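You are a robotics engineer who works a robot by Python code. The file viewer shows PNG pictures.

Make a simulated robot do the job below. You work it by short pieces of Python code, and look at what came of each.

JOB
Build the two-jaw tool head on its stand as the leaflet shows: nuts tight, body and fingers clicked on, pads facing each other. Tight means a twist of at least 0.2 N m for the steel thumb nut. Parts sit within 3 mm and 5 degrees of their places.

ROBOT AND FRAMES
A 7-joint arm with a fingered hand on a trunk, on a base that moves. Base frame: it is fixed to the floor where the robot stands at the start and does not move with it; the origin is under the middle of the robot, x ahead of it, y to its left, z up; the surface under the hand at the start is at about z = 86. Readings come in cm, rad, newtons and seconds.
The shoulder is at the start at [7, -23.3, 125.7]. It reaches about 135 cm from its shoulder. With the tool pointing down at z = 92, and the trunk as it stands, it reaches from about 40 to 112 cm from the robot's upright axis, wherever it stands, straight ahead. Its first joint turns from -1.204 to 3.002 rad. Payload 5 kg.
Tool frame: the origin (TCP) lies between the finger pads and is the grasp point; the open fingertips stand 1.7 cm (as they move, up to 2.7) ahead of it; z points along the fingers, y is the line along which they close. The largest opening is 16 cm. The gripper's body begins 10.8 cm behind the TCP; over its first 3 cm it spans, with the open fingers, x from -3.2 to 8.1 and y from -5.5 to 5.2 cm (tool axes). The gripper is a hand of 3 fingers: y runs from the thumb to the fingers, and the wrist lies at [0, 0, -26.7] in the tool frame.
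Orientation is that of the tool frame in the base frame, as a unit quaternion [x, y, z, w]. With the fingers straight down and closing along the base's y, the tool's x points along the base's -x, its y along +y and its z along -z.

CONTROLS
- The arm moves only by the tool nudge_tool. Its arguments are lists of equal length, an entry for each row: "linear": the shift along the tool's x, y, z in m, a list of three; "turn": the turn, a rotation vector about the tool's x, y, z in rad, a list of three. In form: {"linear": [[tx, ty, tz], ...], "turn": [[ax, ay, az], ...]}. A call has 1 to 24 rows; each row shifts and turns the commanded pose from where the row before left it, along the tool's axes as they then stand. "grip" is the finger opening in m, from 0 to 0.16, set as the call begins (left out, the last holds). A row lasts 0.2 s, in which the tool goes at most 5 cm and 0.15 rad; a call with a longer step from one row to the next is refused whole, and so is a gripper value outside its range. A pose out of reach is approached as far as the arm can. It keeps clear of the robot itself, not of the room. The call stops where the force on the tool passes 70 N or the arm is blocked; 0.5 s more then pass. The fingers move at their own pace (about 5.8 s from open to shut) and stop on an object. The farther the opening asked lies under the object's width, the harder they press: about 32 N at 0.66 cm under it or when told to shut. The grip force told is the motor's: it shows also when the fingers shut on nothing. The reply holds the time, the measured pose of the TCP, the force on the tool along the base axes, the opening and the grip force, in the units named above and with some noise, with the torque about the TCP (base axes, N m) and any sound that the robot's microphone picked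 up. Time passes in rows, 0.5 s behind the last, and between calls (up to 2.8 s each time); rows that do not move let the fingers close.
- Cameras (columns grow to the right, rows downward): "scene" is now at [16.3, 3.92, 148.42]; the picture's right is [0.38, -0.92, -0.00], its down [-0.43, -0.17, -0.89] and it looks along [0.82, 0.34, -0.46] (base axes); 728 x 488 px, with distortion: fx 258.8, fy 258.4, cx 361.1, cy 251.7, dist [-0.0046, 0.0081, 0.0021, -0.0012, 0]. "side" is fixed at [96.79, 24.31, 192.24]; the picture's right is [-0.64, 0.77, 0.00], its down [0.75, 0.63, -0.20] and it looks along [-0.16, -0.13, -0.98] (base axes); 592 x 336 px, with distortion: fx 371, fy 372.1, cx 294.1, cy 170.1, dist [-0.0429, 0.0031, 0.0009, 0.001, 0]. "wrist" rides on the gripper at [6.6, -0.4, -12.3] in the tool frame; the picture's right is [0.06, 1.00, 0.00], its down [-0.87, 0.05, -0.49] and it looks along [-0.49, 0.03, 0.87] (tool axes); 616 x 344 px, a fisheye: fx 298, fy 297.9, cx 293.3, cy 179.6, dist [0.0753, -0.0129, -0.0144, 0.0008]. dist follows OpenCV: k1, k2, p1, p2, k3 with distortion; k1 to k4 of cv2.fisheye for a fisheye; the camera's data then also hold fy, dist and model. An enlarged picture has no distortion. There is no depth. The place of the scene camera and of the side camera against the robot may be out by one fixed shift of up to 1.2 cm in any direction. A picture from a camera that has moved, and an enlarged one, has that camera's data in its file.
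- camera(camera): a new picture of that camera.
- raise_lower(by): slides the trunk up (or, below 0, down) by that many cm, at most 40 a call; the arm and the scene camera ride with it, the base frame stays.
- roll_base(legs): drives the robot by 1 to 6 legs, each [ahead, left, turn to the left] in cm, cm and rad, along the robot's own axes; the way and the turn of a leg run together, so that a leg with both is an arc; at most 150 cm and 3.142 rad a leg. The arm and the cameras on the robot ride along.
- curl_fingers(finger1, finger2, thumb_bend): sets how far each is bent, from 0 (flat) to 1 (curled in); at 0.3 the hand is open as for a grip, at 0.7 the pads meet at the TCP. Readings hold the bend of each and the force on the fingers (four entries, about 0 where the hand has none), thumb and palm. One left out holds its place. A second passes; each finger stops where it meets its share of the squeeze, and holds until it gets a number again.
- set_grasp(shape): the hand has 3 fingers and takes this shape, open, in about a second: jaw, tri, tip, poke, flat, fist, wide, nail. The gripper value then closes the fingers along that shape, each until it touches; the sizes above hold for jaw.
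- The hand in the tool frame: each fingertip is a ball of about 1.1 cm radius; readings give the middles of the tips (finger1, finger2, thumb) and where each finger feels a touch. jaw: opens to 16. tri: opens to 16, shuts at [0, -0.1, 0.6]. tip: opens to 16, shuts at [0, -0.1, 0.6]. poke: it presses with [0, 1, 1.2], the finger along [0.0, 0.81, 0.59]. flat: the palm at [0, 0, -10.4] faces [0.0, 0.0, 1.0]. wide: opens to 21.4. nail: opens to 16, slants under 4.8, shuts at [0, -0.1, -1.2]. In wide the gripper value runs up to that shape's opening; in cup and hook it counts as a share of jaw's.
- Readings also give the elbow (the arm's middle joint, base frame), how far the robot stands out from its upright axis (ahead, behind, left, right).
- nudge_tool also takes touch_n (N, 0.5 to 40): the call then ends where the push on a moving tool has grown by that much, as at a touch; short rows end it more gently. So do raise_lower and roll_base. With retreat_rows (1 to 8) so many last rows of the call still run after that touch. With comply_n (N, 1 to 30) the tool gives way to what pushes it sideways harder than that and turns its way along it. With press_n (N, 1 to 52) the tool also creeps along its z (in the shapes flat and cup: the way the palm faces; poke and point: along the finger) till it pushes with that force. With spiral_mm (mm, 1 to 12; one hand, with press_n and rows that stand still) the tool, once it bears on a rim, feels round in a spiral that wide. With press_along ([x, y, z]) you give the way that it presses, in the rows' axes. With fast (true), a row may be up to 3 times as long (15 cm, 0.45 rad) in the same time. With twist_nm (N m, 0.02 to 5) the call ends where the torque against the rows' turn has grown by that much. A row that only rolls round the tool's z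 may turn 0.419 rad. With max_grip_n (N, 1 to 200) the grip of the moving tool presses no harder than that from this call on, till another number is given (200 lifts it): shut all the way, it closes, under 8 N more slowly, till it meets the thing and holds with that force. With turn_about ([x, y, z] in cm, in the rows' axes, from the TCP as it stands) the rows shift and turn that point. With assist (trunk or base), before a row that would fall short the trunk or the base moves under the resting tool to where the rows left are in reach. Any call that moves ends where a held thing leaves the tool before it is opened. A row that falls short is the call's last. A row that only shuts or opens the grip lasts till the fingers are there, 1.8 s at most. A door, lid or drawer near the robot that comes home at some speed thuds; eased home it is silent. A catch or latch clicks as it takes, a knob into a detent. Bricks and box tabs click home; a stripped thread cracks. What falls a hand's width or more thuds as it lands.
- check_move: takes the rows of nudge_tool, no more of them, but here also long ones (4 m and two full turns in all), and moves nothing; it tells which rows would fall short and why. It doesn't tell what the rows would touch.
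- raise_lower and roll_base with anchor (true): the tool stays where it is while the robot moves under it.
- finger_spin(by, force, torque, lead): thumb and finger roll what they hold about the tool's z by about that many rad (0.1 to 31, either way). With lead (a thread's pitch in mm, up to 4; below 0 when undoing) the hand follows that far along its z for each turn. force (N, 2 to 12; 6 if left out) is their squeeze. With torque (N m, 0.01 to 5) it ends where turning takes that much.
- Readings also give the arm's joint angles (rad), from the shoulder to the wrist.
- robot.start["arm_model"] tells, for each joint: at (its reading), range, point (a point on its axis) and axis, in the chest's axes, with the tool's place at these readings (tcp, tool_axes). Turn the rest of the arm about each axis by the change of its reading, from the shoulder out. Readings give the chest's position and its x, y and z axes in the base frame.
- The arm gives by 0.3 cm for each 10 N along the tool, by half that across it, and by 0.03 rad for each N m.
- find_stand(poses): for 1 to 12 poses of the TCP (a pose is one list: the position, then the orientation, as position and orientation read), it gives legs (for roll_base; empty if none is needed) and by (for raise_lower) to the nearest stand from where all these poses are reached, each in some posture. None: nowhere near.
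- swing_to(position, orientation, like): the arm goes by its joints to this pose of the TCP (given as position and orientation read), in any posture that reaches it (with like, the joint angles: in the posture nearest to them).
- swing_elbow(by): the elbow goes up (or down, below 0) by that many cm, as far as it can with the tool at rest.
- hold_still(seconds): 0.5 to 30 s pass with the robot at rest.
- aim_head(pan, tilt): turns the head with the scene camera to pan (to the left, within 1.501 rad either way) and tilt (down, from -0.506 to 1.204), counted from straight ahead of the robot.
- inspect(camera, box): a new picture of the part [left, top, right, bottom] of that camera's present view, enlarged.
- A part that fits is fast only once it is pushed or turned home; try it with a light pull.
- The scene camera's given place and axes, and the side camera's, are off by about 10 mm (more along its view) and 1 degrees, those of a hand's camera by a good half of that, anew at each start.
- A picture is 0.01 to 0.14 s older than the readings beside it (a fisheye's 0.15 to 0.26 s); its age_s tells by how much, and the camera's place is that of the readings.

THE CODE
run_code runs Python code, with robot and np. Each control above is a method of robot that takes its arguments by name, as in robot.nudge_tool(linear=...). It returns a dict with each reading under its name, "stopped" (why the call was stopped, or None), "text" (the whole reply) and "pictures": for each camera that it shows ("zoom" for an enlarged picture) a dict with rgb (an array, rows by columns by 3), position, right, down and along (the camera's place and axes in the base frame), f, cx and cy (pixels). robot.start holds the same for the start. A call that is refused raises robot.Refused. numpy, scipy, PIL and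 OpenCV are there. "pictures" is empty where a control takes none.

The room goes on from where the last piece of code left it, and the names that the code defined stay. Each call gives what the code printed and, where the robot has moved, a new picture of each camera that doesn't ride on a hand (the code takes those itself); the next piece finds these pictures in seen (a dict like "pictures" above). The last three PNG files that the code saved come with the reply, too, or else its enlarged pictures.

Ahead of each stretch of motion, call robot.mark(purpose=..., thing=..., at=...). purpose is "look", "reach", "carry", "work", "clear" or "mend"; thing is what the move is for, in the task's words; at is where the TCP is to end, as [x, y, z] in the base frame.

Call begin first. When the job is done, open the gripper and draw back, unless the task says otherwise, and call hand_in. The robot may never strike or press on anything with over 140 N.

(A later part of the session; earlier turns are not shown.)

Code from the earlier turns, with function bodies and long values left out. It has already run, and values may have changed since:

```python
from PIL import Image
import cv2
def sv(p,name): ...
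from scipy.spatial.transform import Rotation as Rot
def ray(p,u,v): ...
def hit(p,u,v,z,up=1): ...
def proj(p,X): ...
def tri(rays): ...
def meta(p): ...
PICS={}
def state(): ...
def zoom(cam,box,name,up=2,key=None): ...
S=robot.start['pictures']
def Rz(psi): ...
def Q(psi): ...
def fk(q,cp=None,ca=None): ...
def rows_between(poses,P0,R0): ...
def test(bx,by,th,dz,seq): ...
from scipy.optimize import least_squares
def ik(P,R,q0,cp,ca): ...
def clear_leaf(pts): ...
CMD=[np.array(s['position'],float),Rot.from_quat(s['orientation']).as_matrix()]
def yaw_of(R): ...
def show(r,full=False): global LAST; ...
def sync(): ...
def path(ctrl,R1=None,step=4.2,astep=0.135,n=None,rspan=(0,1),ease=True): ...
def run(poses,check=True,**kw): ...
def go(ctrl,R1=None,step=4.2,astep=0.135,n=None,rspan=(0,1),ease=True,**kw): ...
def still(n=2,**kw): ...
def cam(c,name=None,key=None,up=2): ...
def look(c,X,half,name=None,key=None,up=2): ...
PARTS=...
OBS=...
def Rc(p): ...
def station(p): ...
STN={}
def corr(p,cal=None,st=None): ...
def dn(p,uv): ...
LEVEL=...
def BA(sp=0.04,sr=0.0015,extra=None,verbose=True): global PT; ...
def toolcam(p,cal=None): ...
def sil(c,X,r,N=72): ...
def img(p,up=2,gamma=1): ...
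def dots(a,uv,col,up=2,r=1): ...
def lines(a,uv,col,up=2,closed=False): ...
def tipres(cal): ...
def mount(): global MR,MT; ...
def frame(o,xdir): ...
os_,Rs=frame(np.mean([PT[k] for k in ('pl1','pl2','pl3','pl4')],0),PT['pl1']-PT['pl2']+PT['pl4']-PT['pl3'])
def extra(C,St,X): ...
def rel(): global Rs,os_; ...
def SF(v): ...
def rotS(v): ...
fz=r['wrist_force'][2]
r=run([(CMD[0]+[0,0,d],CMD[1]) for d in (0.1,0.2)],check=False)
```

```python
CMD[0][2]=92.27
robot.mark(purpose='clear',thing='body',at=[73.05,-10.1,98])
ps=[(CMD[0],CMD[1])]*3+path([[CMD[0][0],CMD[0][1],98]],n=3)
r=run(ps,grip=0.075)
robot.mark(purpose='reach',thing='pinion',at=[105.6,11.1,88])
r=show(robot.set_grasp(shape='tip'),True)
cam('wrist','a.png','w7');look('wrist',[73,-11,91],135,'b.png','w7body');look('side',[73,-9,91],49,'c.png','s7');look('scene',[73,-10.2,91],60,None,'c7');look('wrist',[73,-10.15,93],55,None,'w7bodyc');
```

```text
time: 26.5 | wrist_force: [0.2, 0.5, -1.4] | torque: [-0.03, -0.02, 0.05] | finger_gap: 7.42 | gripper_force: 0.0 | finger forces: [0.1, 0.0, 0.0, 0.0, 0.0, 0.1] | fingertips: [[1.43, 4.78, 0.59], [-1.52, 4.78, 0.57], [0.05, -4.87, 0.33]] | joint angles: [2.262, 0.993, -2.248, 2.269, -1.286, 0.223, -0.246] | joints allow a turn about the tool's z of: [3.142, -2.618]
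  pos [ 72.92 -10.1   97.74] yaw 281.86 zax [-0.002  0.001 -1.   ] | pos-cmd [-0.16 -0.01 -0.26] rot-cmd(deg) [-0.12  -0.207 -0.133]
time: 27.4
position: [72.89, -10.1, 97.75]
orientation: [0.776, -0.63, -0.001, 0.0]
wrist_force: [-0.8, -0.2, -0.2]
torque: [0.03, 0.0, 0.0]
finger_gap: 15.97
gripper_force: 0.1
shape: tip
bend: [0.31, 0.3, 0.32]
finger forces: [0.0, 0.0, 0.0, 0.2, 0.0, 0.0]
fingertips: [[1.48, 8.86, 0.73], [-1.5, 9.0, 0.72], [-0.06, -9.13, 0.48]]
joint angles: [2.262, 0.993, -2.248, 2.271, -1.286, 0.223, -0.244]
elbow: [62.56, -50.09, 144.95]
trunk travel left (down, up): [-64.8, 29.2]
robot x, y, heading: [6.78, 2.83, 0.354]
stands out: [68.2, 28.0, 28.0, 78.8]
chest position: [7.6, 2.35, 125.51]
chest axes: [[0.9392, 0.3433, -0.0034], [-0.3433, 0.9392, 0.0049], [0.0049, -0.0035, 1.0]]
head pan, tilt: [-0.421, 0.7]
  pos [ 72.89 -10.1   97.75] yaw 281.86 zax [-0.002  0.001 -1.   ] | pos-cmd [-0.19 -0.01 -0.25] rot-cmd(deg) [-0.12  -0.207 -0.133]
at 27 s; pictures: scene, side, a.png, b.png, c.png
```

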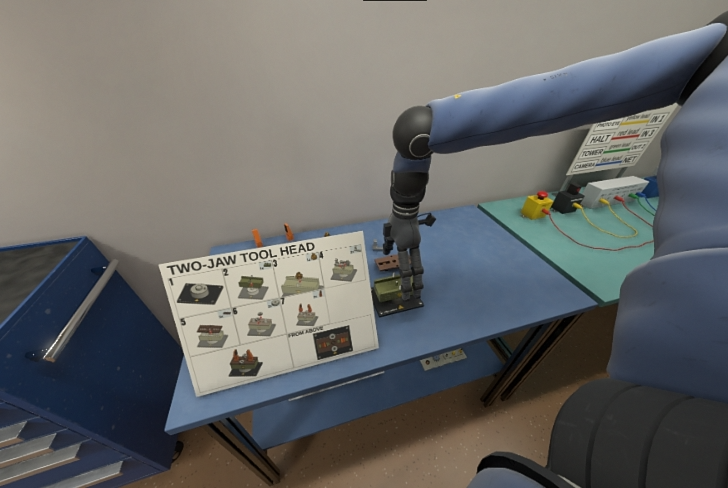

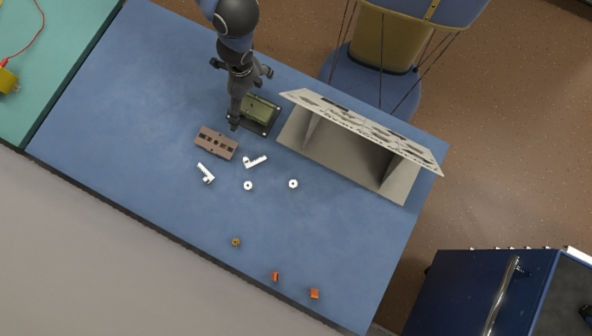

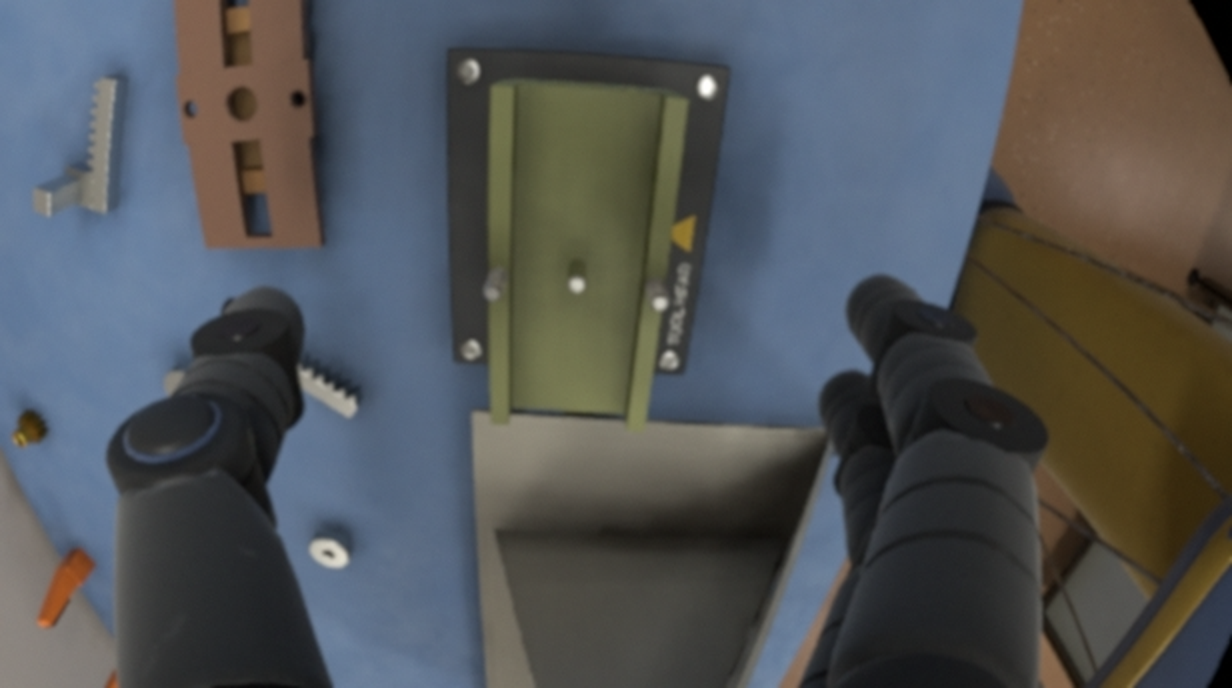

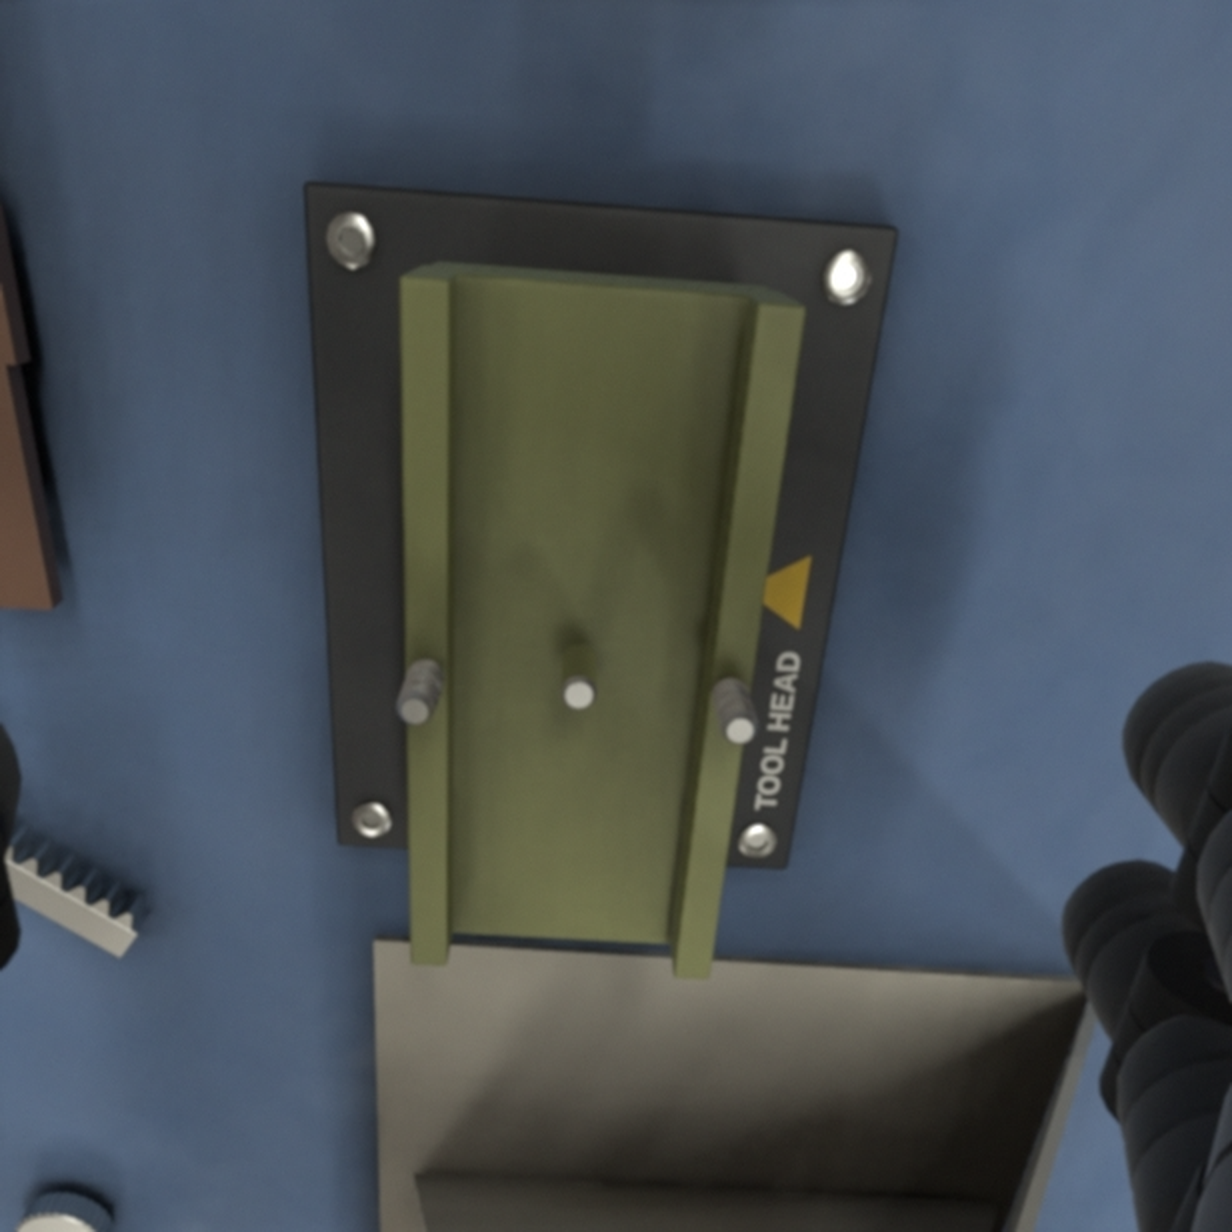

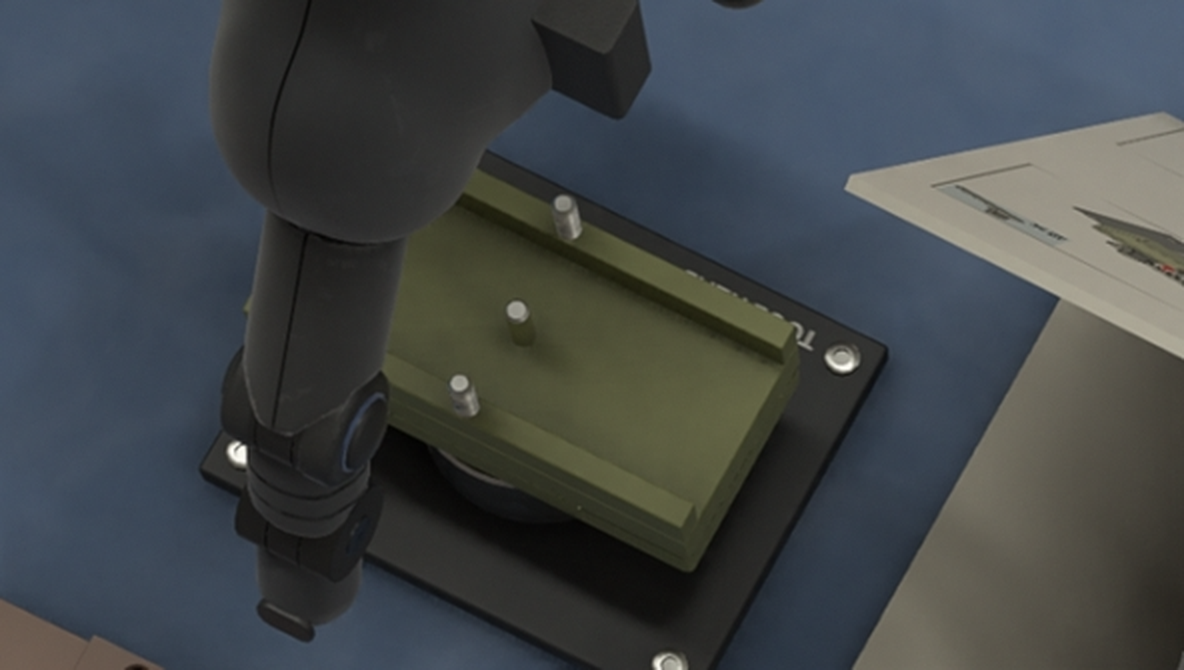

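```python
CMD[0]=np.array([72.95,-10.1,97.75])
OBS['w7body']=dict(pl1=(898,230),pl2=(788,869),pl3=(338,843),pl4=(306,185),sc1=(848,276),sc2=(758,841),sc3=(371,820),sc4=(350,241),m_b1=(805,309),m_b2=(709,978),m_b3=(412,964),m_b4=(401,278),m_pin=(579,695),m_studF=(740,731),m_studB=(414,711),ra2=(122,956),ra3=(138,934),cFL=(53,609))
OBS['s7']=dict(m_pin=(517,310),m_studF=(563,203),m_studB=(459,383),m_b2=(796,326),m_b3=(681,528))
OBS['w1rackA'].update(ra1=(380,607),ra2=(943,746),ra3=(970,674),ra4=(453,368),ra5=(612,409),rp1=(461,575),rp2=(567,600),rp3=(599,499),rp4=(493,473))
OBS['zs2'].update(ra1=(612,323),ra2=(802,226),ra3=(789,201),ra4=(571,243),ra5=(621,218),rp1=(586,251),rp2=(619,235),rp3=(604,207),rp4=(571,223))
OBS['w0parts'].update(ra2=(750,360),ra3=(730,348),rp1=(624,520),rp2=(643,495),rp3=(615,482),rp4=(596,506))
LEVEL+= [['ra1','ra2','ra3','ra4','ra5'],['rp1','rp2','rp3','rp4'],['sc1','sc2','sc3','sc4']]
def rigid(X,pre,ks):
    A=np.array([X[k] for k in ks]);B=np.array([X[pre+k] for k in ks]);A=A-A.mean(0);B=B-B.mean(0)
    return (Rot.align_vectors(B,A)[0].apply(A)-B).ravel()/0.005
def extra(C,St,X):
    e=tipres(C['wrist']); ks=['b1','b2','b3','b4','pin','studB']
    return np.r_[(e-e.mean())/0.1,(e.mean()-1.05)/0.08,rigid(X,'h_',ks),rigid(X,'m_',ks+['studF'])]
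mount(); BA(extra=extra,sp=0.08,sr=0.002,verbose=False); rel(); print(os_,yaw_of(Rs),toolcam(PICS['w2'])['position'],PT['pinion'])
def toS(X): return (np.array(X)-os_)@Rs
for k in PT:
    if k.startswith('m_'): print(k,toS(PT[k]))
oa,Ra=frame(np.mean([PT['rp%d'%i] for i in (1,2,3,4)],0),PT['ra2']-PT['ra1']); print('rackA',oa,yaw_of(Ra))
for k in PT:
    if k.startswith(('ra','rp')): print(k,Ra.T@(PT[k]-oa))
c=corr(PICS['w1rackA'])
for uv in [(623,549),(678,563),(732,577),(787,590),(841,604),(895,617),(949,631),(590,579),(635,590),(913,658),(958,670)]: print('tooth',Ra.T@(hit(c,*uv,PT['ra1'][2],2)-oa))
H=cv2.getPerspectiveTransform(np.float32([(243,84),(888,189),(846,702),(201,584)]),np.float32([(-7,5.5),(7,5.5),(7,-5.5),(-7,-5.5)]))
print(cv2.perspectiveTransform(np.float32([[(271,208),(840,305),(817,574),(247,472),(331,306),(421,321),(413,413),(323,398),(672,365),(762,380),(755,473),(663,457),(550,271),(531,507),(540,389)]]),H))
# panel 4: affine camera from known points
W=np.array([(-7,-5.5,0),(7,-5.5,0),(7,5.5,0),(-5.95,-2.87,5.85),(5.95,-2.87,5.85),(5.95,2.87,5.85)]);U=np.array([(249,491),(609,648),(762,482),(320,335),(629,463),(709,377)],float)
A=np.linalg.lstsq(np.c_[W,np.ones(6)],U,rcond=None)[0]; print(np.c_[W,np.ones(6)]@A-U)
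for uv in [(428,185),(619,265)]: print(np.linalg.solve(A[[0,2]].T,np.array(uv)-A[3]))
def crop(p,X,half,size=600,gamma=1):
    u,v=proj(corr(p),X)[0]; sc=size/(2*half); M=np.array([[sc,0,size/2-.5-sc*u],[0,sc,size/2-.5-sc*v]])
    a=cv2.warpAffine(np.asarray(p['rgb']),M,(size,size),flags=cv2.INTER_CUBIC); return (255*(a/255.)**gamma).astype(np.uint8)
look('wrist',PT['pinion'],50,None,'w7pinion');look('scene',PT['pinion'],60,None,'c7pinion');look('wrist',PARTS['rackB'],50,None,'w7rackB');look('scene',[104,31,90],60,None,'c7f')
Image.fromarray(np.hstack([crop(PICS[k],PT['pinion']-[0,0,1],h,400,.7) for k,h in (('s0pinion',40),('w1pinion',80),('w7pinion',70))])).save('a.png')
```

```text
mount [  6.722  -0.457 -12.19 ] [0.086 0.083 0.07 ] 8
Traceback (most recent call last):
  File "code13", line 56, in BA
    r=least_squares(f,x0,loss='soft_l1',f_scale=2,x_scale='jac'); C,St,PT=unpack(r.x); CAL.update(C); STN.update(St)
  File "code13", line 53, in f
    if extra: res.append(extra(C,St,X))
                         ~~~~~^^^^^^^^
  File "code27", line 13, in extra
    return np.r_[(e-e.mean())/0.1,(e.mean()-1.05)/0.08,rigid(X,'h_',ks),rigid(X,'m_',ks+['studF'])]
                                                                        ~~~~~^^^^^^^^^^^^^^^^^^^^^
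  File "code27", line 9, in rigid
    A=np.array([X[k] for k in ks]);B=np.array([X[pre+k] for k in ks]);A=A-A.mean(0);B=B-B.mean(0)
                                               ~^^^^^^^
KeyError: 'm_b1'
at 27 s; pictures: none, as the robot has not moved
```

```python
def extra(C,St,X):
    e=tipres(C['wrist']); ks=['b1','b2','b3','b4','pin','studB']
    return np.r_[(e-e.mean())/0.1,(e.mean()-1.05)/0.08,rigid(X,'h_',ks),rigid(X,'m_',['b2','b3','pin','studB','studF'])]
BA(extra=extra,sp=0.08,sr=0.002,verbose=False); rel(); print(os_,yaw_of(Rs),toolcam(PICS['w2'])['position'],PT['pinion'])
def toS(X): return (np.array(X)-os_)@Rs
for k in PT:
    if k.startswith('m_'): print(k,toS(PT[k]))
oa,Ra=frame(np.mean([PT['rp%d'%i] for i in (1,2,3,4)],0),PT['ra2']-PT['ra1']); print('rackA',oa,yaw_of(Ra))
for k in PT:
    if k.startswith(('ra','rp')): print(k,Ra.T@(PT[k]-oa))
c=corr(PICS['w1rackA'])
for uv in [(623,549),(678,563),(732,577),(787,590),(841,604),(895,617),(949,631),(590,579),(635,590),(913,658),(958,670)]: print('tooth',Ra.T@(hit(c,*uv,PT['ra1'][2],2)-oa))
H=cv2.getPerspectiveTransform(np.float32([(243,84),(888,189),(846,702),(201,584)]),np.float32([(-7,5.5),(7,5.5),(7,-5.5),(-7,-5.5)]))
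print(cv2.perspectiveTransform(np.float32([[(271,208),(840,305),(817,574),(247,472),(331,306),(421,321),(413,413),(323,398),(672,365),(762,380),(755,473),(663,457),(550,271),(531,507),(540,389)]]),H)[0].T)
W=np.array([(-7,-5.5,0),(7,-5.5,0),(7,5.5,0),(-5.95,-2.87,5.85),(5.95,-2.87,5.85),(5.95,2.87,5.85)]);U=np.array([(249,491),(609,648),(762,482),(320,335),(629,463),(709,377)],float)
A=np.linalg.lstsq(np.c_[W,np.ones(6)],U,rcond=None)[0]; print((np.c_[W,np.ones(6)]@A-U).T)
for uv in [(428,185),(619,265)]: print(np.linalg.solve(A[[0,2]].T,np.array(uv)-A[3]))
def crop(p,X,half,size=600,gamma=1):
    u,v=proj(corr(p),X)[0]; sc=size/(2*half); M=np.array([[sc,0,size/2-.5-sc*u],[0,sc,size/2-.5-sc*v]])
    a=cv2.warpAffine(np.asarray(p['rgb']),M,(size,size),flags=cv2.INTER_CUBIC); return (255*(a/255.)**gamma).astype(np.uint8)
look('wrist',PT['pinion'],50,None,'w7pinion');look('scene',PT['pinion'],60,None,'c7pinion');look('wrist',PARTS['rackB'],50,None,'w7rackB');look('scene',[104,31,90],60,None,'c7f')
Image.fromarray(np.hstack([crop(PICS[k],PT['pinion']-[0,0,1],h,400,.7) for k,h in (('s0pinion',40),('w1pinion',80),('w7pinion',70))])).save('a.png')
```

```text
[ 72.996 -10.144  86.707] 281.90610132792915 [  7.332  -0.21  -12.809] [105.599  11.141  88.038]
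m_b2 [-5.951 -2.881  5.972]
m_b3 [-5.95   2.864  5.983]
m_pin [ 0.014 -0.004  6.443]
m_studB [0.016 2.543 7.511]
m_studF [ 0.016 -2.546  7.515]
rackA [85.972 -1.934 89.567] 156.9885626191956
ra1 [-0.876 -2.178 -2.521]
ra2 [ 5.678 -2.178 -2.519]
ra3 [ 5.672 -1.28  -2.523]
ra4 [-0.877  0.665 -2.52 ]
ra5 [ 0.882  0.66  -2.518]
rp1 [-0.559 -0.563  0.007]
rp2 [ 0.563 -0.556  0.005]
rp3 [ 0.552  0.559 -0.007]
rp4 [-0.556  0.559 -0.006]
tooth [ 1.487 -0.842 -2.521]
tooth [ 2.117 -0.845 -2.521]
tooth [ 2.738 -0.851 -2.521]
tooth [ 3.369 -0.843 -2.521]
tooth [ 3.996 -0.85  -2.521]
tooth [ 4.622 -0.844 -2.521]
tooth [ 5.255 -0.85  -2.521]
tooth [ 1.247 -1.271 -2.521]
tooth [ 1.761 -1.269 -2.521]
tooth [ 4.983 -1.259 -2.521]
tooth [ 5.516 -1.269 -2.521]
[[-6.158  6.195  6.175 -6.199 -4.669 -2.69  -2.697 -4.676  2.76   4.687  4.701  2.73  -0.005  0.008 -0.009]
 [ 2.908  2.873 -2.907 -2.898  1.007  1.016 -0.994 -1.009  0.993  1.001 -0.999 -1.001  2.56  -2.564 -0.005]]
[[-1.001  0.619  0.382  1.177 -0.446 -0.732]
 [ 1.65  -1.203 -0.447 -1.941  1.084  0.857]]
[-3.72  11.604]
[ 3.67  11.666]
at 27 s; pictures: a.png
```

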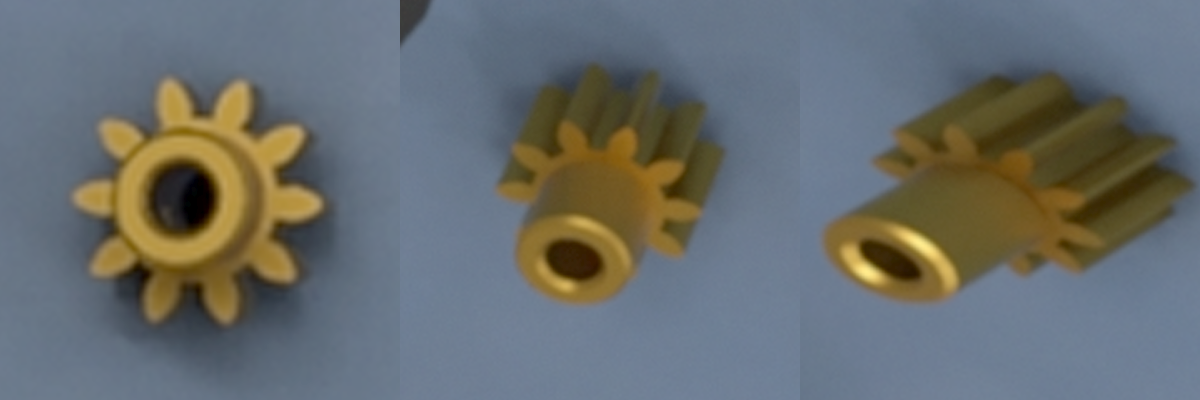

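```python
nS=Rs[:,1]
cs=corr(dict(S['side'],cam='side',tcp=None)); print('edge',hit(corr(PICS['zs3']),0,260,86.05,2)@nS,hit(corr(PICS['zs3']),750,668,86.05,2)@nS,'skirt',hit(cs,371.4,320.3,0)@nS,'pinion',PT['pinion']@nS)
robot.mark(purpose='reach',thing='pinion',at=[105.6,11.1,88.2])
r=go([[93,-8,102],[104.5,10,100],[105.6,11.14,92.5]],Rz(201.4),rspan=(0.25,0.8),n=21,grip=0.035)
cam('wrist','a.png','w8');look('wrist',PT['pinion']-[0,0,1],50,'b.png','w8pinion');
```

```text
edge 112.09617873538274 112.09619062029037 skirt 112.43747344707204 pinion 105.62524438801864
time: 32.2 | wrist_force: [0.5, -0.2, -1.1] | torque: [0.01, -0.02, -0.03] | finger_gap: 3.51 | gripper_force: 0.1 | finger forces: [0.1, 0.1, 0.0, 0.0, 0.0, 0.1] | fingertips: [[1.47, 2.81, 0.76], [-1.48, 2.86, 0.62], [0.03, -3.01, 0.49]] | joint angles: [1.883, 0.443, -2.157, 1.232, -1.237, 0.403, 0.75] | joints allow a turn about the tool's z of: [2.269, -3.84]
  pos [105.58  11.08  92.56] yaw 201.32 zax [ 0.003 -0.004 -1.   ] | pos-cmd [-0.02 -0.06  0.06] rot-cmd(deg) [-0.204 -0.155 -0.083]
at 32 s; pictures: scene, side, a.png, b.png
```

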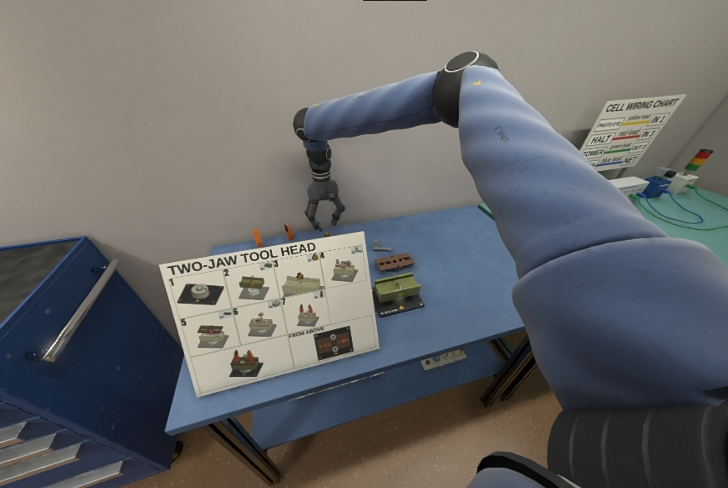

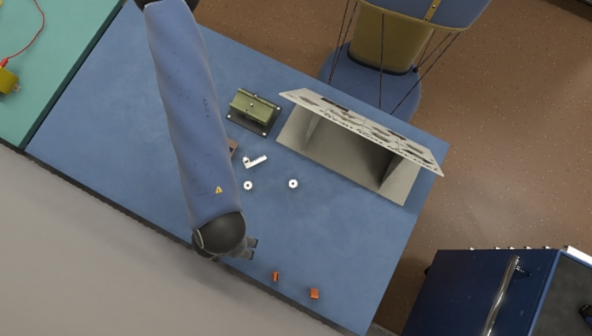

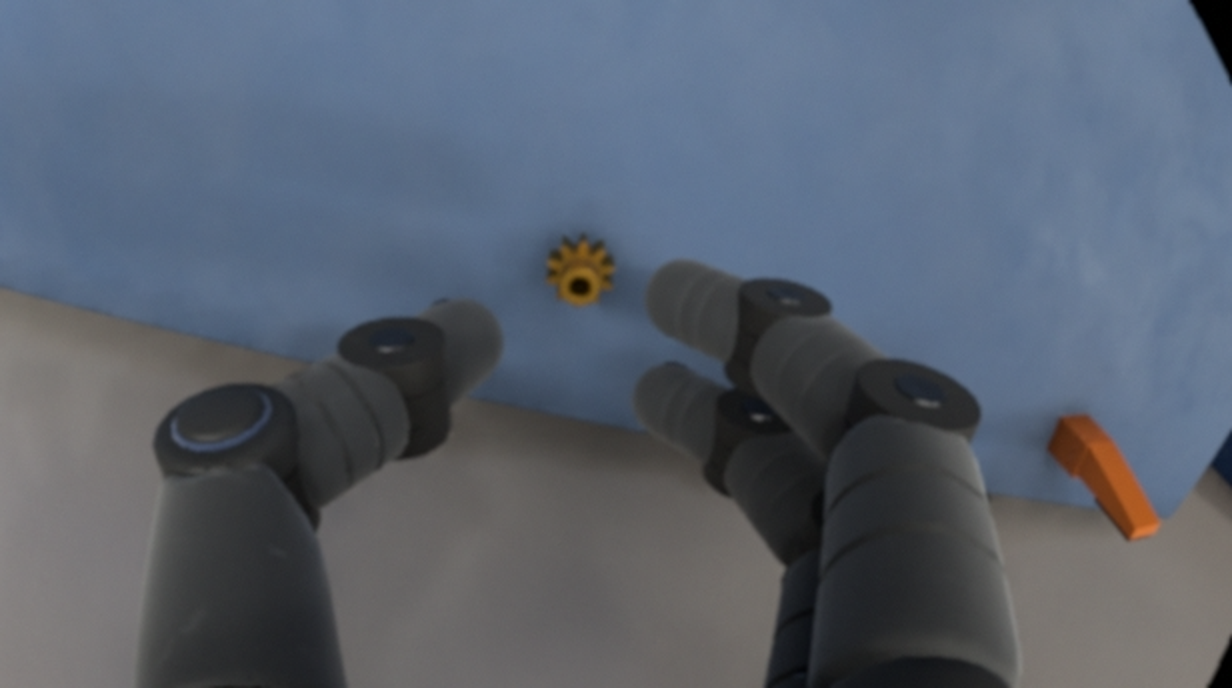

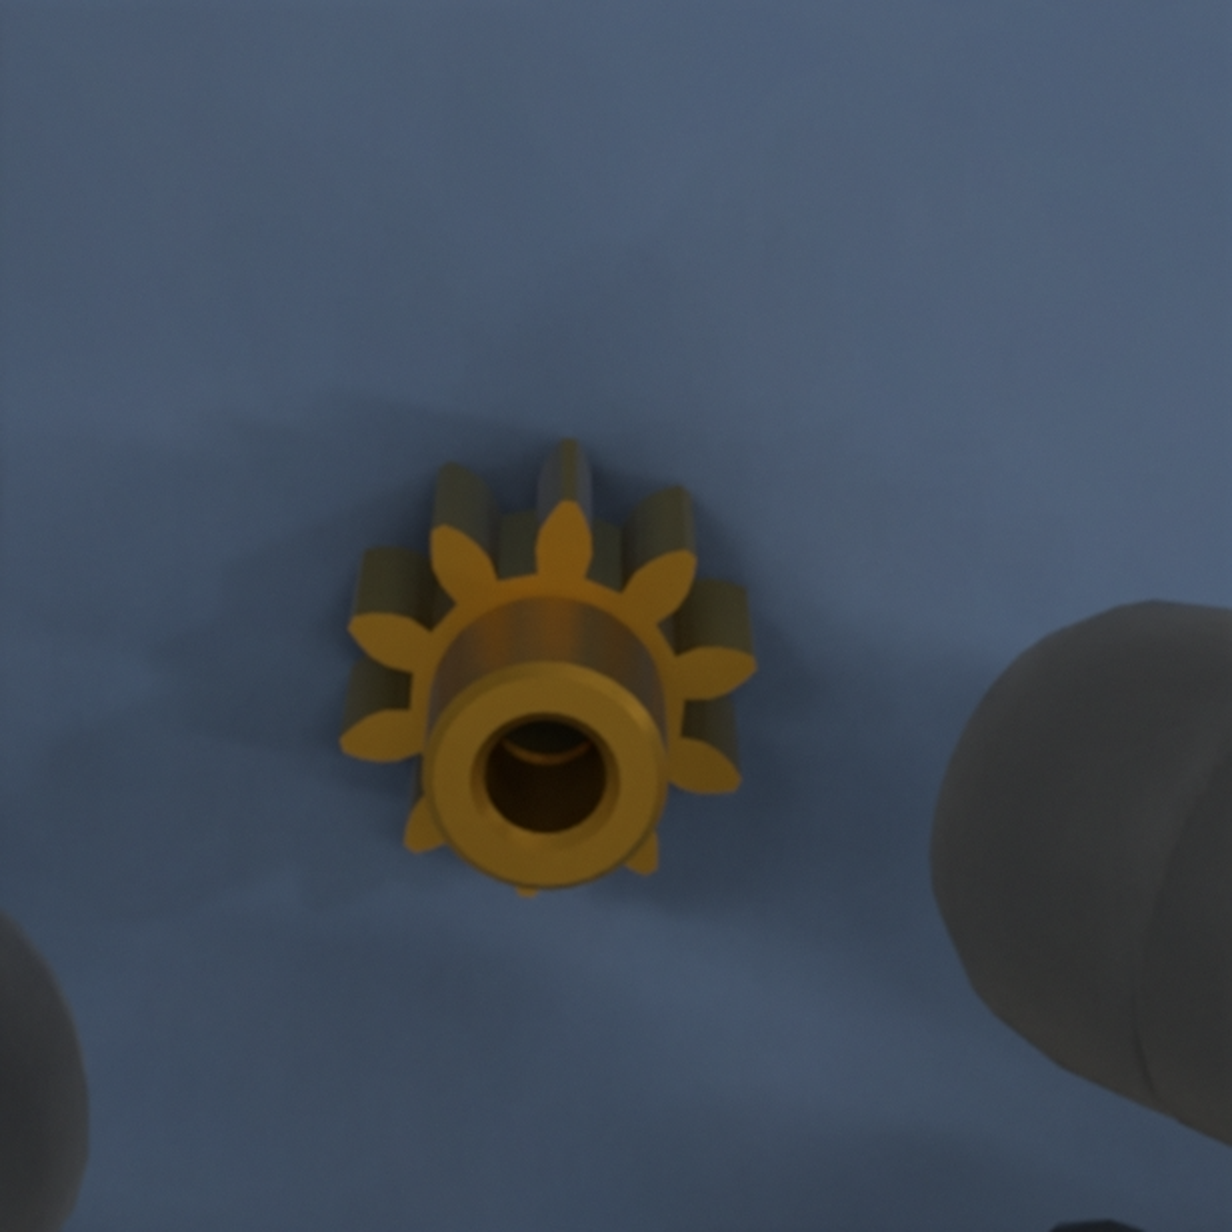

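```python
def pnp(views,model,R0,t0,free=(0,1,2),prior=None,verbose=True):
    """views: list of (camera dict, {name:uv(2x)}); returns R,t of model in the cameras' frame"""
    def un(x):
        w=np.zeros(3); w[list(free)]=x[3:]; return R0@Rot.from_rotvec(w).as_matrix(),x[:3]
    def f(x):
        R,t=un(x); o=[]
        for c,ob in views:
            o.append((proj(c,[R@model[k]+t for k in ob])-[dn(c,v) for v in ob.values()]).ravel()/0.6)
        if prior: o.append(np.atleast_1d(prior(R,t)))
        return np.concatenate(o)
    r=least_squares(f,np.r_[t0,np.zeros(len(free))],x_scale='jac'); R,t=un(r.x)
    if verbose: print('   rms %.2f'%(0.6*np.sqrt((r.fun**2).mean())),'sd',np.sqrt(np.diag(np.linalg.inv(r.jac.T@r.jac))),'t',t,'rot',np.degrees(Rot.from_matrix(R0.T@R).as_rotvec()))
    return R,t
FL=np.diag([1.,-1,-1])  # an upright thing with X along tool x, in the tool frame
BODY=dict(b1=[5.955,-2.87,0],b2=[-5.955,-2.87,0],b3=[-5.955,2.87,0],b4=[5.955,2.87,0],pin=[0,0,.45],studF=[0,-2.545,1.51],studB=[0,2.545,1.51]); BODY={k:np.array(v) for k,v in BODY.items()}
pnp([(toolcam(PICS['w4body']),dict(b1=(837,266),b2=(715,939),b3=(408,926),b4=(373,232),pin=(579,676),studF=(758,726),studB=(396,707)))],BODY,FL,[0,0,-.7])
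OBS['w8pinion']=dict(pinion=(545.5,780))
def uncrop(k,X,half,size,uv):
    u,v=proj(corr(PICS[k]),X)[0]; sc=size/(2*half); q=(np.array(uv)-(size/2-.5))/sc+[u,v]; return tuple((q+.5)*2-.5)
X=PT['pinion']-[0,0,1]
OBS['s0pinion']=dict(pinion=uncrop('s0pinion',X,40,400,(183,199)),t0=uncrop('s0pinion',X,40,400,(243,80)),t1=uncrop('s0pinion',X,40,400,(303,127)),t9=uncrop('s0pinion',X,40,400,(168,77)))
OBS['w1pinion']=dict(pinion=uncrop('w1pinion',X,80,400,(173,259)),t0=uncrop('w1pinion',X,80,400,(282,162)),t1=uncrop('w1pinion',X,80,400,(302,211)),t9=uncrop('w1pinion',X,80,400,(229,127)))
OBS['w7pinion']=dict(pinion=uncrop('w7pinion',X,70,400,(88,260)))
OBS['w1'].pop('pinion')
tt=[(568,501),(690,553),(756,663),(739,783),(651,872),(527,897),(410,847),(340,743),(350,624),(440,528)]
OBS['w8pinion'].update(t0=tt[0],t1=tt[1],t9=tt[9])
BA(extra=extra,sp=0.08,sr=0.002,verbose=False); rel(); print(PT['pinion'],PT['t0'],PT['t1'],PT['t9'],STN[station(PICS['w8'])])
c=corr(PICS['w8pinion']); zt=np.mean([PT[k][2] for k in ('t0','t1','t9')])
T=np.array([hit(c,*uv,zt,2) for uv in tt]); m=T.mean(0); print(m,np.linalg.norm(T-m,axis=1),np.degrees(np.arctan2(*(T-m)[:,1::-1].T))%36)
o,d=ray(c,*dn(c,(570,438))); print('tooth foot',tri([(o,d),(T[0],np.array([0,0,1.]))]))
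def toolpose(p):
    """true tool pose in the world, from the corrected wrist camera"""
    c=corr(p);t=toolcam(p); R=Rc(c)@Rc(t).T; return c['position']-R@t['position'],R
P,R=toolpose(PICS['w8']); print(P,yaw_of(R),R[:,2],'pinion in tool',R.T@(m-P),R.T@(PT['pinion']-P))
print('hub',np.linalg.norm(hit(c,424,770,PT['pinion'][2],2)-hit(c,667,780,PT['pinion'][2],2)),'bore',np.linalg.norm(hit(c,486,772,PT['pinion'][2],2)-hit(c,606,778,PT['pinion'][2],2)))
```

```text
rms 0.20 sd [0.01  0.007 0.018 0.005 0.003 0.002] t [-0.11   0.037 -0.631] rot [0.005 0.142 0.082]
[105.653  11.147  88.122] [104.536  10.749  87.087] [104.514  11.47   87.098] [104.975  10.188  87.073] [-0.052 -0.045 -0.01  -0.     0.     0.   ]
[105.641  11.141  87.086] [1.171 1.17  1.177 1.174 1.176 1.181 1.165 1.179 1.175 1.166] [19.497 19.54  19.08  19.522 19.177 19.417 19.143 18.587 19.803 18.774]
tooth foot (array([104.535,  10.754,  85.991]), [np.float64(0.004391975663664666), np.float64(0.004391975663646771)])
[105.724  11.036  92.668] 201.36273127531769 [ 0.003 -0.001 -1.   ] pinion in tool [0.054 0.141 5.582] [0.037 0.14  4.545]
hub 1.286436271211809 bore 0.6355484783823988
at 32 s; pictures: none, as the robot has not moved
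```

```python
P=CMD[0]+CMD[1]@np.array([0.05,-0.05,0]); R1=Rz(199.4)
ps=[(P+[0,0,-d],R1) for d in (0.9,2.2,3.4,4.2,4.65,4.82)]
r=run(ps)
look('wrist',PT['pinion']-[0,0,1],70,None,'w9pinion')
r=still(3,grip=0.0,max_grip_n=8)
look('wrist',PT['pinion']-[0,0,1],70,'b.png','w10pinion');
```

```text
time: 34.4 | wrist_force: [-0.1, 1.1, 1.5] | torque: [0.03, 0.02, 0.03] | finger_gap: 3.47 | gripper_force: 0.0 | finger forces: [1.2, 0.4, 0.1, 0.0, 0.0, 0.0] | fingertips: [[1.51, 2.79, 0.52], [-1.48, 2.86, 0.62], [0.03, -3.01, 0.49]] | touch: [[1.49, 2.67, 1.91], [-1.6, 2.66, 1.88], -] | joint angles: [1.822, 0.445, -2.145, 1.218, -1.206, 0.363, 0.782] | joints allow a turn about the tool's z of: [2.269, -4.014]
  pos [105.56  11.17  87.85] yaw 199.70 zax [ 0.    -0.002 -1.   ] | pos-cmd [-0.012  0.095  0.17 ] rot-cmd(deg) [-0.113 -0.019  0.297]
time: 36.1 | wrist_force: [1.2, 0.5, 0.7] | mean force: [-0.11, 0.05, 2.06] | torque: [0.0, 0.02, -0.02] | finger_gap: 1.24 | gripper_force: 8.4 | finger forces: [4.3, 2.5, 0.0, 0.1, 6.2, 0.1] | fingertips: [[1.52, 1.68, 0.61], [-1.54, 1.5, 0.59], [0.04, -1.73, 0.37]] | touch: [[1.12, 0.94, 0.77], [-0.74, 1.14, 0.83], [0.09, -0.79, 0.82]] | joint angles: [1.822, 0.445, -2.147, 1.216, -1.206, 0.363, 0.78] | joints allow a turn about the tool's z of: [2.269, -4.014]
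  pos [105.68  11.08  87.88] yaw 199.70 zax [ 0.001 -0.004 -1.   ] | pos-cmd [0.108 0.005 0.2  ] rot-cmd(deg) [-0.226 -0.039  0.297]
at 36 s; pictures: scene, side, b.png
```

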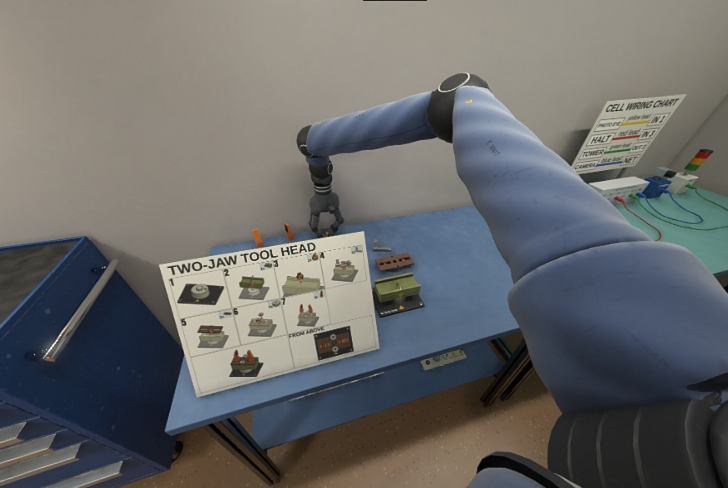

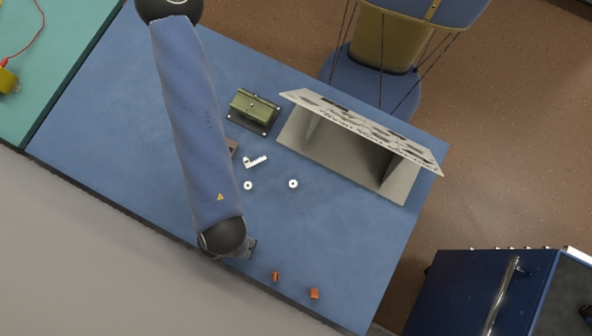

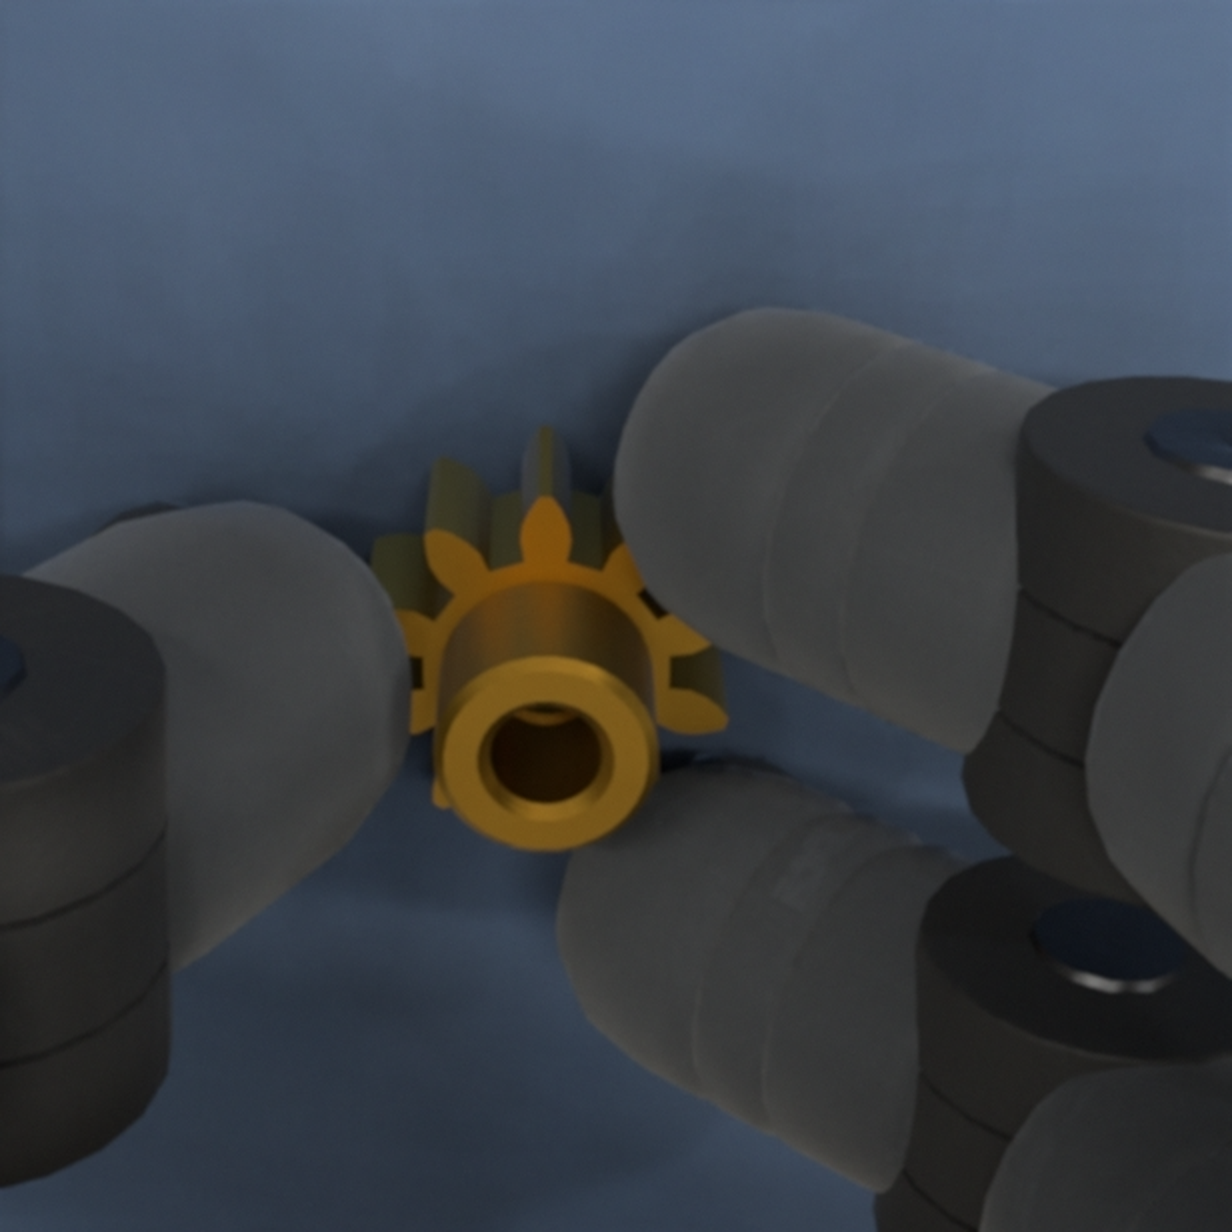

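```python
robot.mark(purpose='carry',thing='pinion',at=[73.0,-10.3,94.3])
r=run([(CMD[0]+[0,0,d],CMD[1]) for d in (0.3,0.9,1.8,3.0)])
look('wrist',PT['pinion']+[0,0,2],70,'b.png','w11pinion');
```

```text
time: 37.4 | wrist_force: [-1.0, -0.4, -0.3] | torque: [0.04, 0.0, 0.02] | finger_gap: 0.01 | gripper_force: 1.4 | finger forces: [0.1, 0.0, 0.0, 0.1, 0.0, 0.1] | fingertips: [[1.5, 0.97, 0.58], [-1.45, 1.0, 0.53], [0.01, -1.06, 0.36]] | joint angles: [1.852, 0.452, -2.133, 1.223, -1.237, 0.377, 0.78] | joints allow a turn about the tool's z of: [2.269, -4.014] | stopped in row 4: the held thing left the tool; the commanded pose is now the measured one
  pos [105.74  10.81  90.65] yaw 199.34 zax [ 0.  0. -1.] | pos-cmd [ 0.168 -0.265 -0.03 ] rot-cmd(deg) [ 0.     0.    -0.061]
at 37 s; pictures: scene, side, b.png
```

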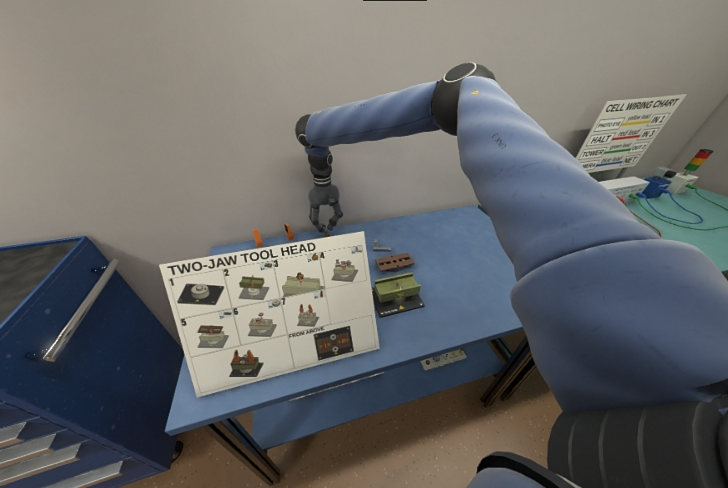

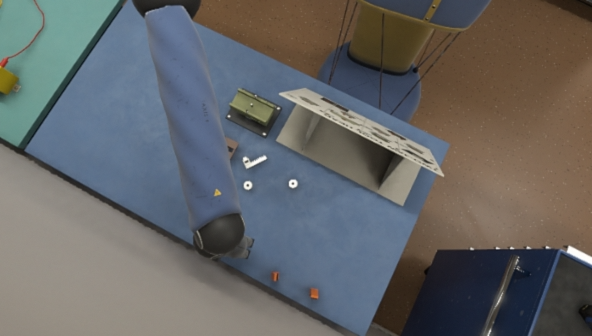

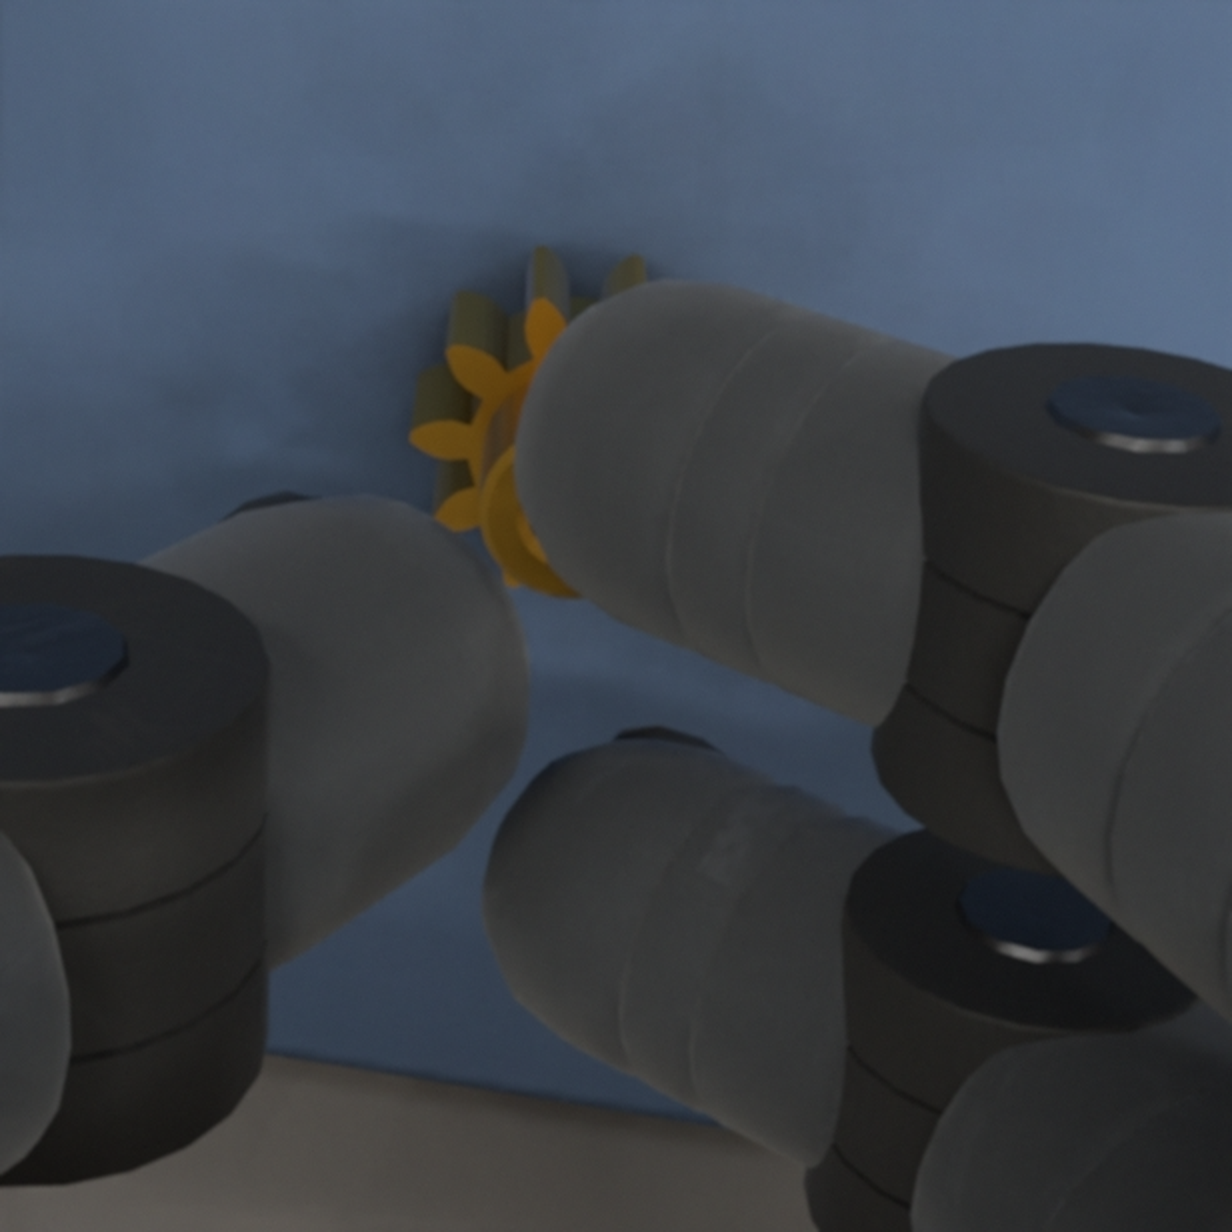

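```python
sync()
def Rx(a): return Rot.from_euler('x',a,degrees=True).as_matrix()
def Ry(a): return Rot.from_euler('y',a,degrees=True).as_matrix()
def RZ(a): return Rot.from_euler('z',a,degrees=True).as_matrix()
robot.mark(purpose='mend',thing='pinion',at=[105.75,10.8,88.45])
r=go([CMD[0]+[0,0,-0.5]],Rz(206)@Rx(-4),n=4,grip=0.022)
look('wrist',PT['pinion']-[0,0,1],55,'b.png','w12pinion');
```

```text
time: 38.6 | wrist_force: [-0.4, 0.3, -0.2] | torque: [0.06, -0.02, -0.03] | finger_gap: 2.29 | gripper_force: 0.1 | finger forces: [0.0, 0.0, 0.0, 0.0, 0.0, 0.0] | fingertips: [[1.51, 2.09, 0.56], [-1.5, 2.2, 0.57], [-0.01, -2.26, 0.5]] | joint angles: [1.843, 0.476, -2.131, 1.22, -1.201, 0.422, 0.649] | joints allow a turn about the tool's z of: [2.443, -3.84]
  pos [105.69  10.78  90.27] yaw 206.16 zax [-0.034  0.06  -0.998] | pos-cmd [-0.05 -0.03  0.12] rot-cmd(deg) [-0.164  0.21   0.162]
at 39 s; pictures: scene, side, b.png
```

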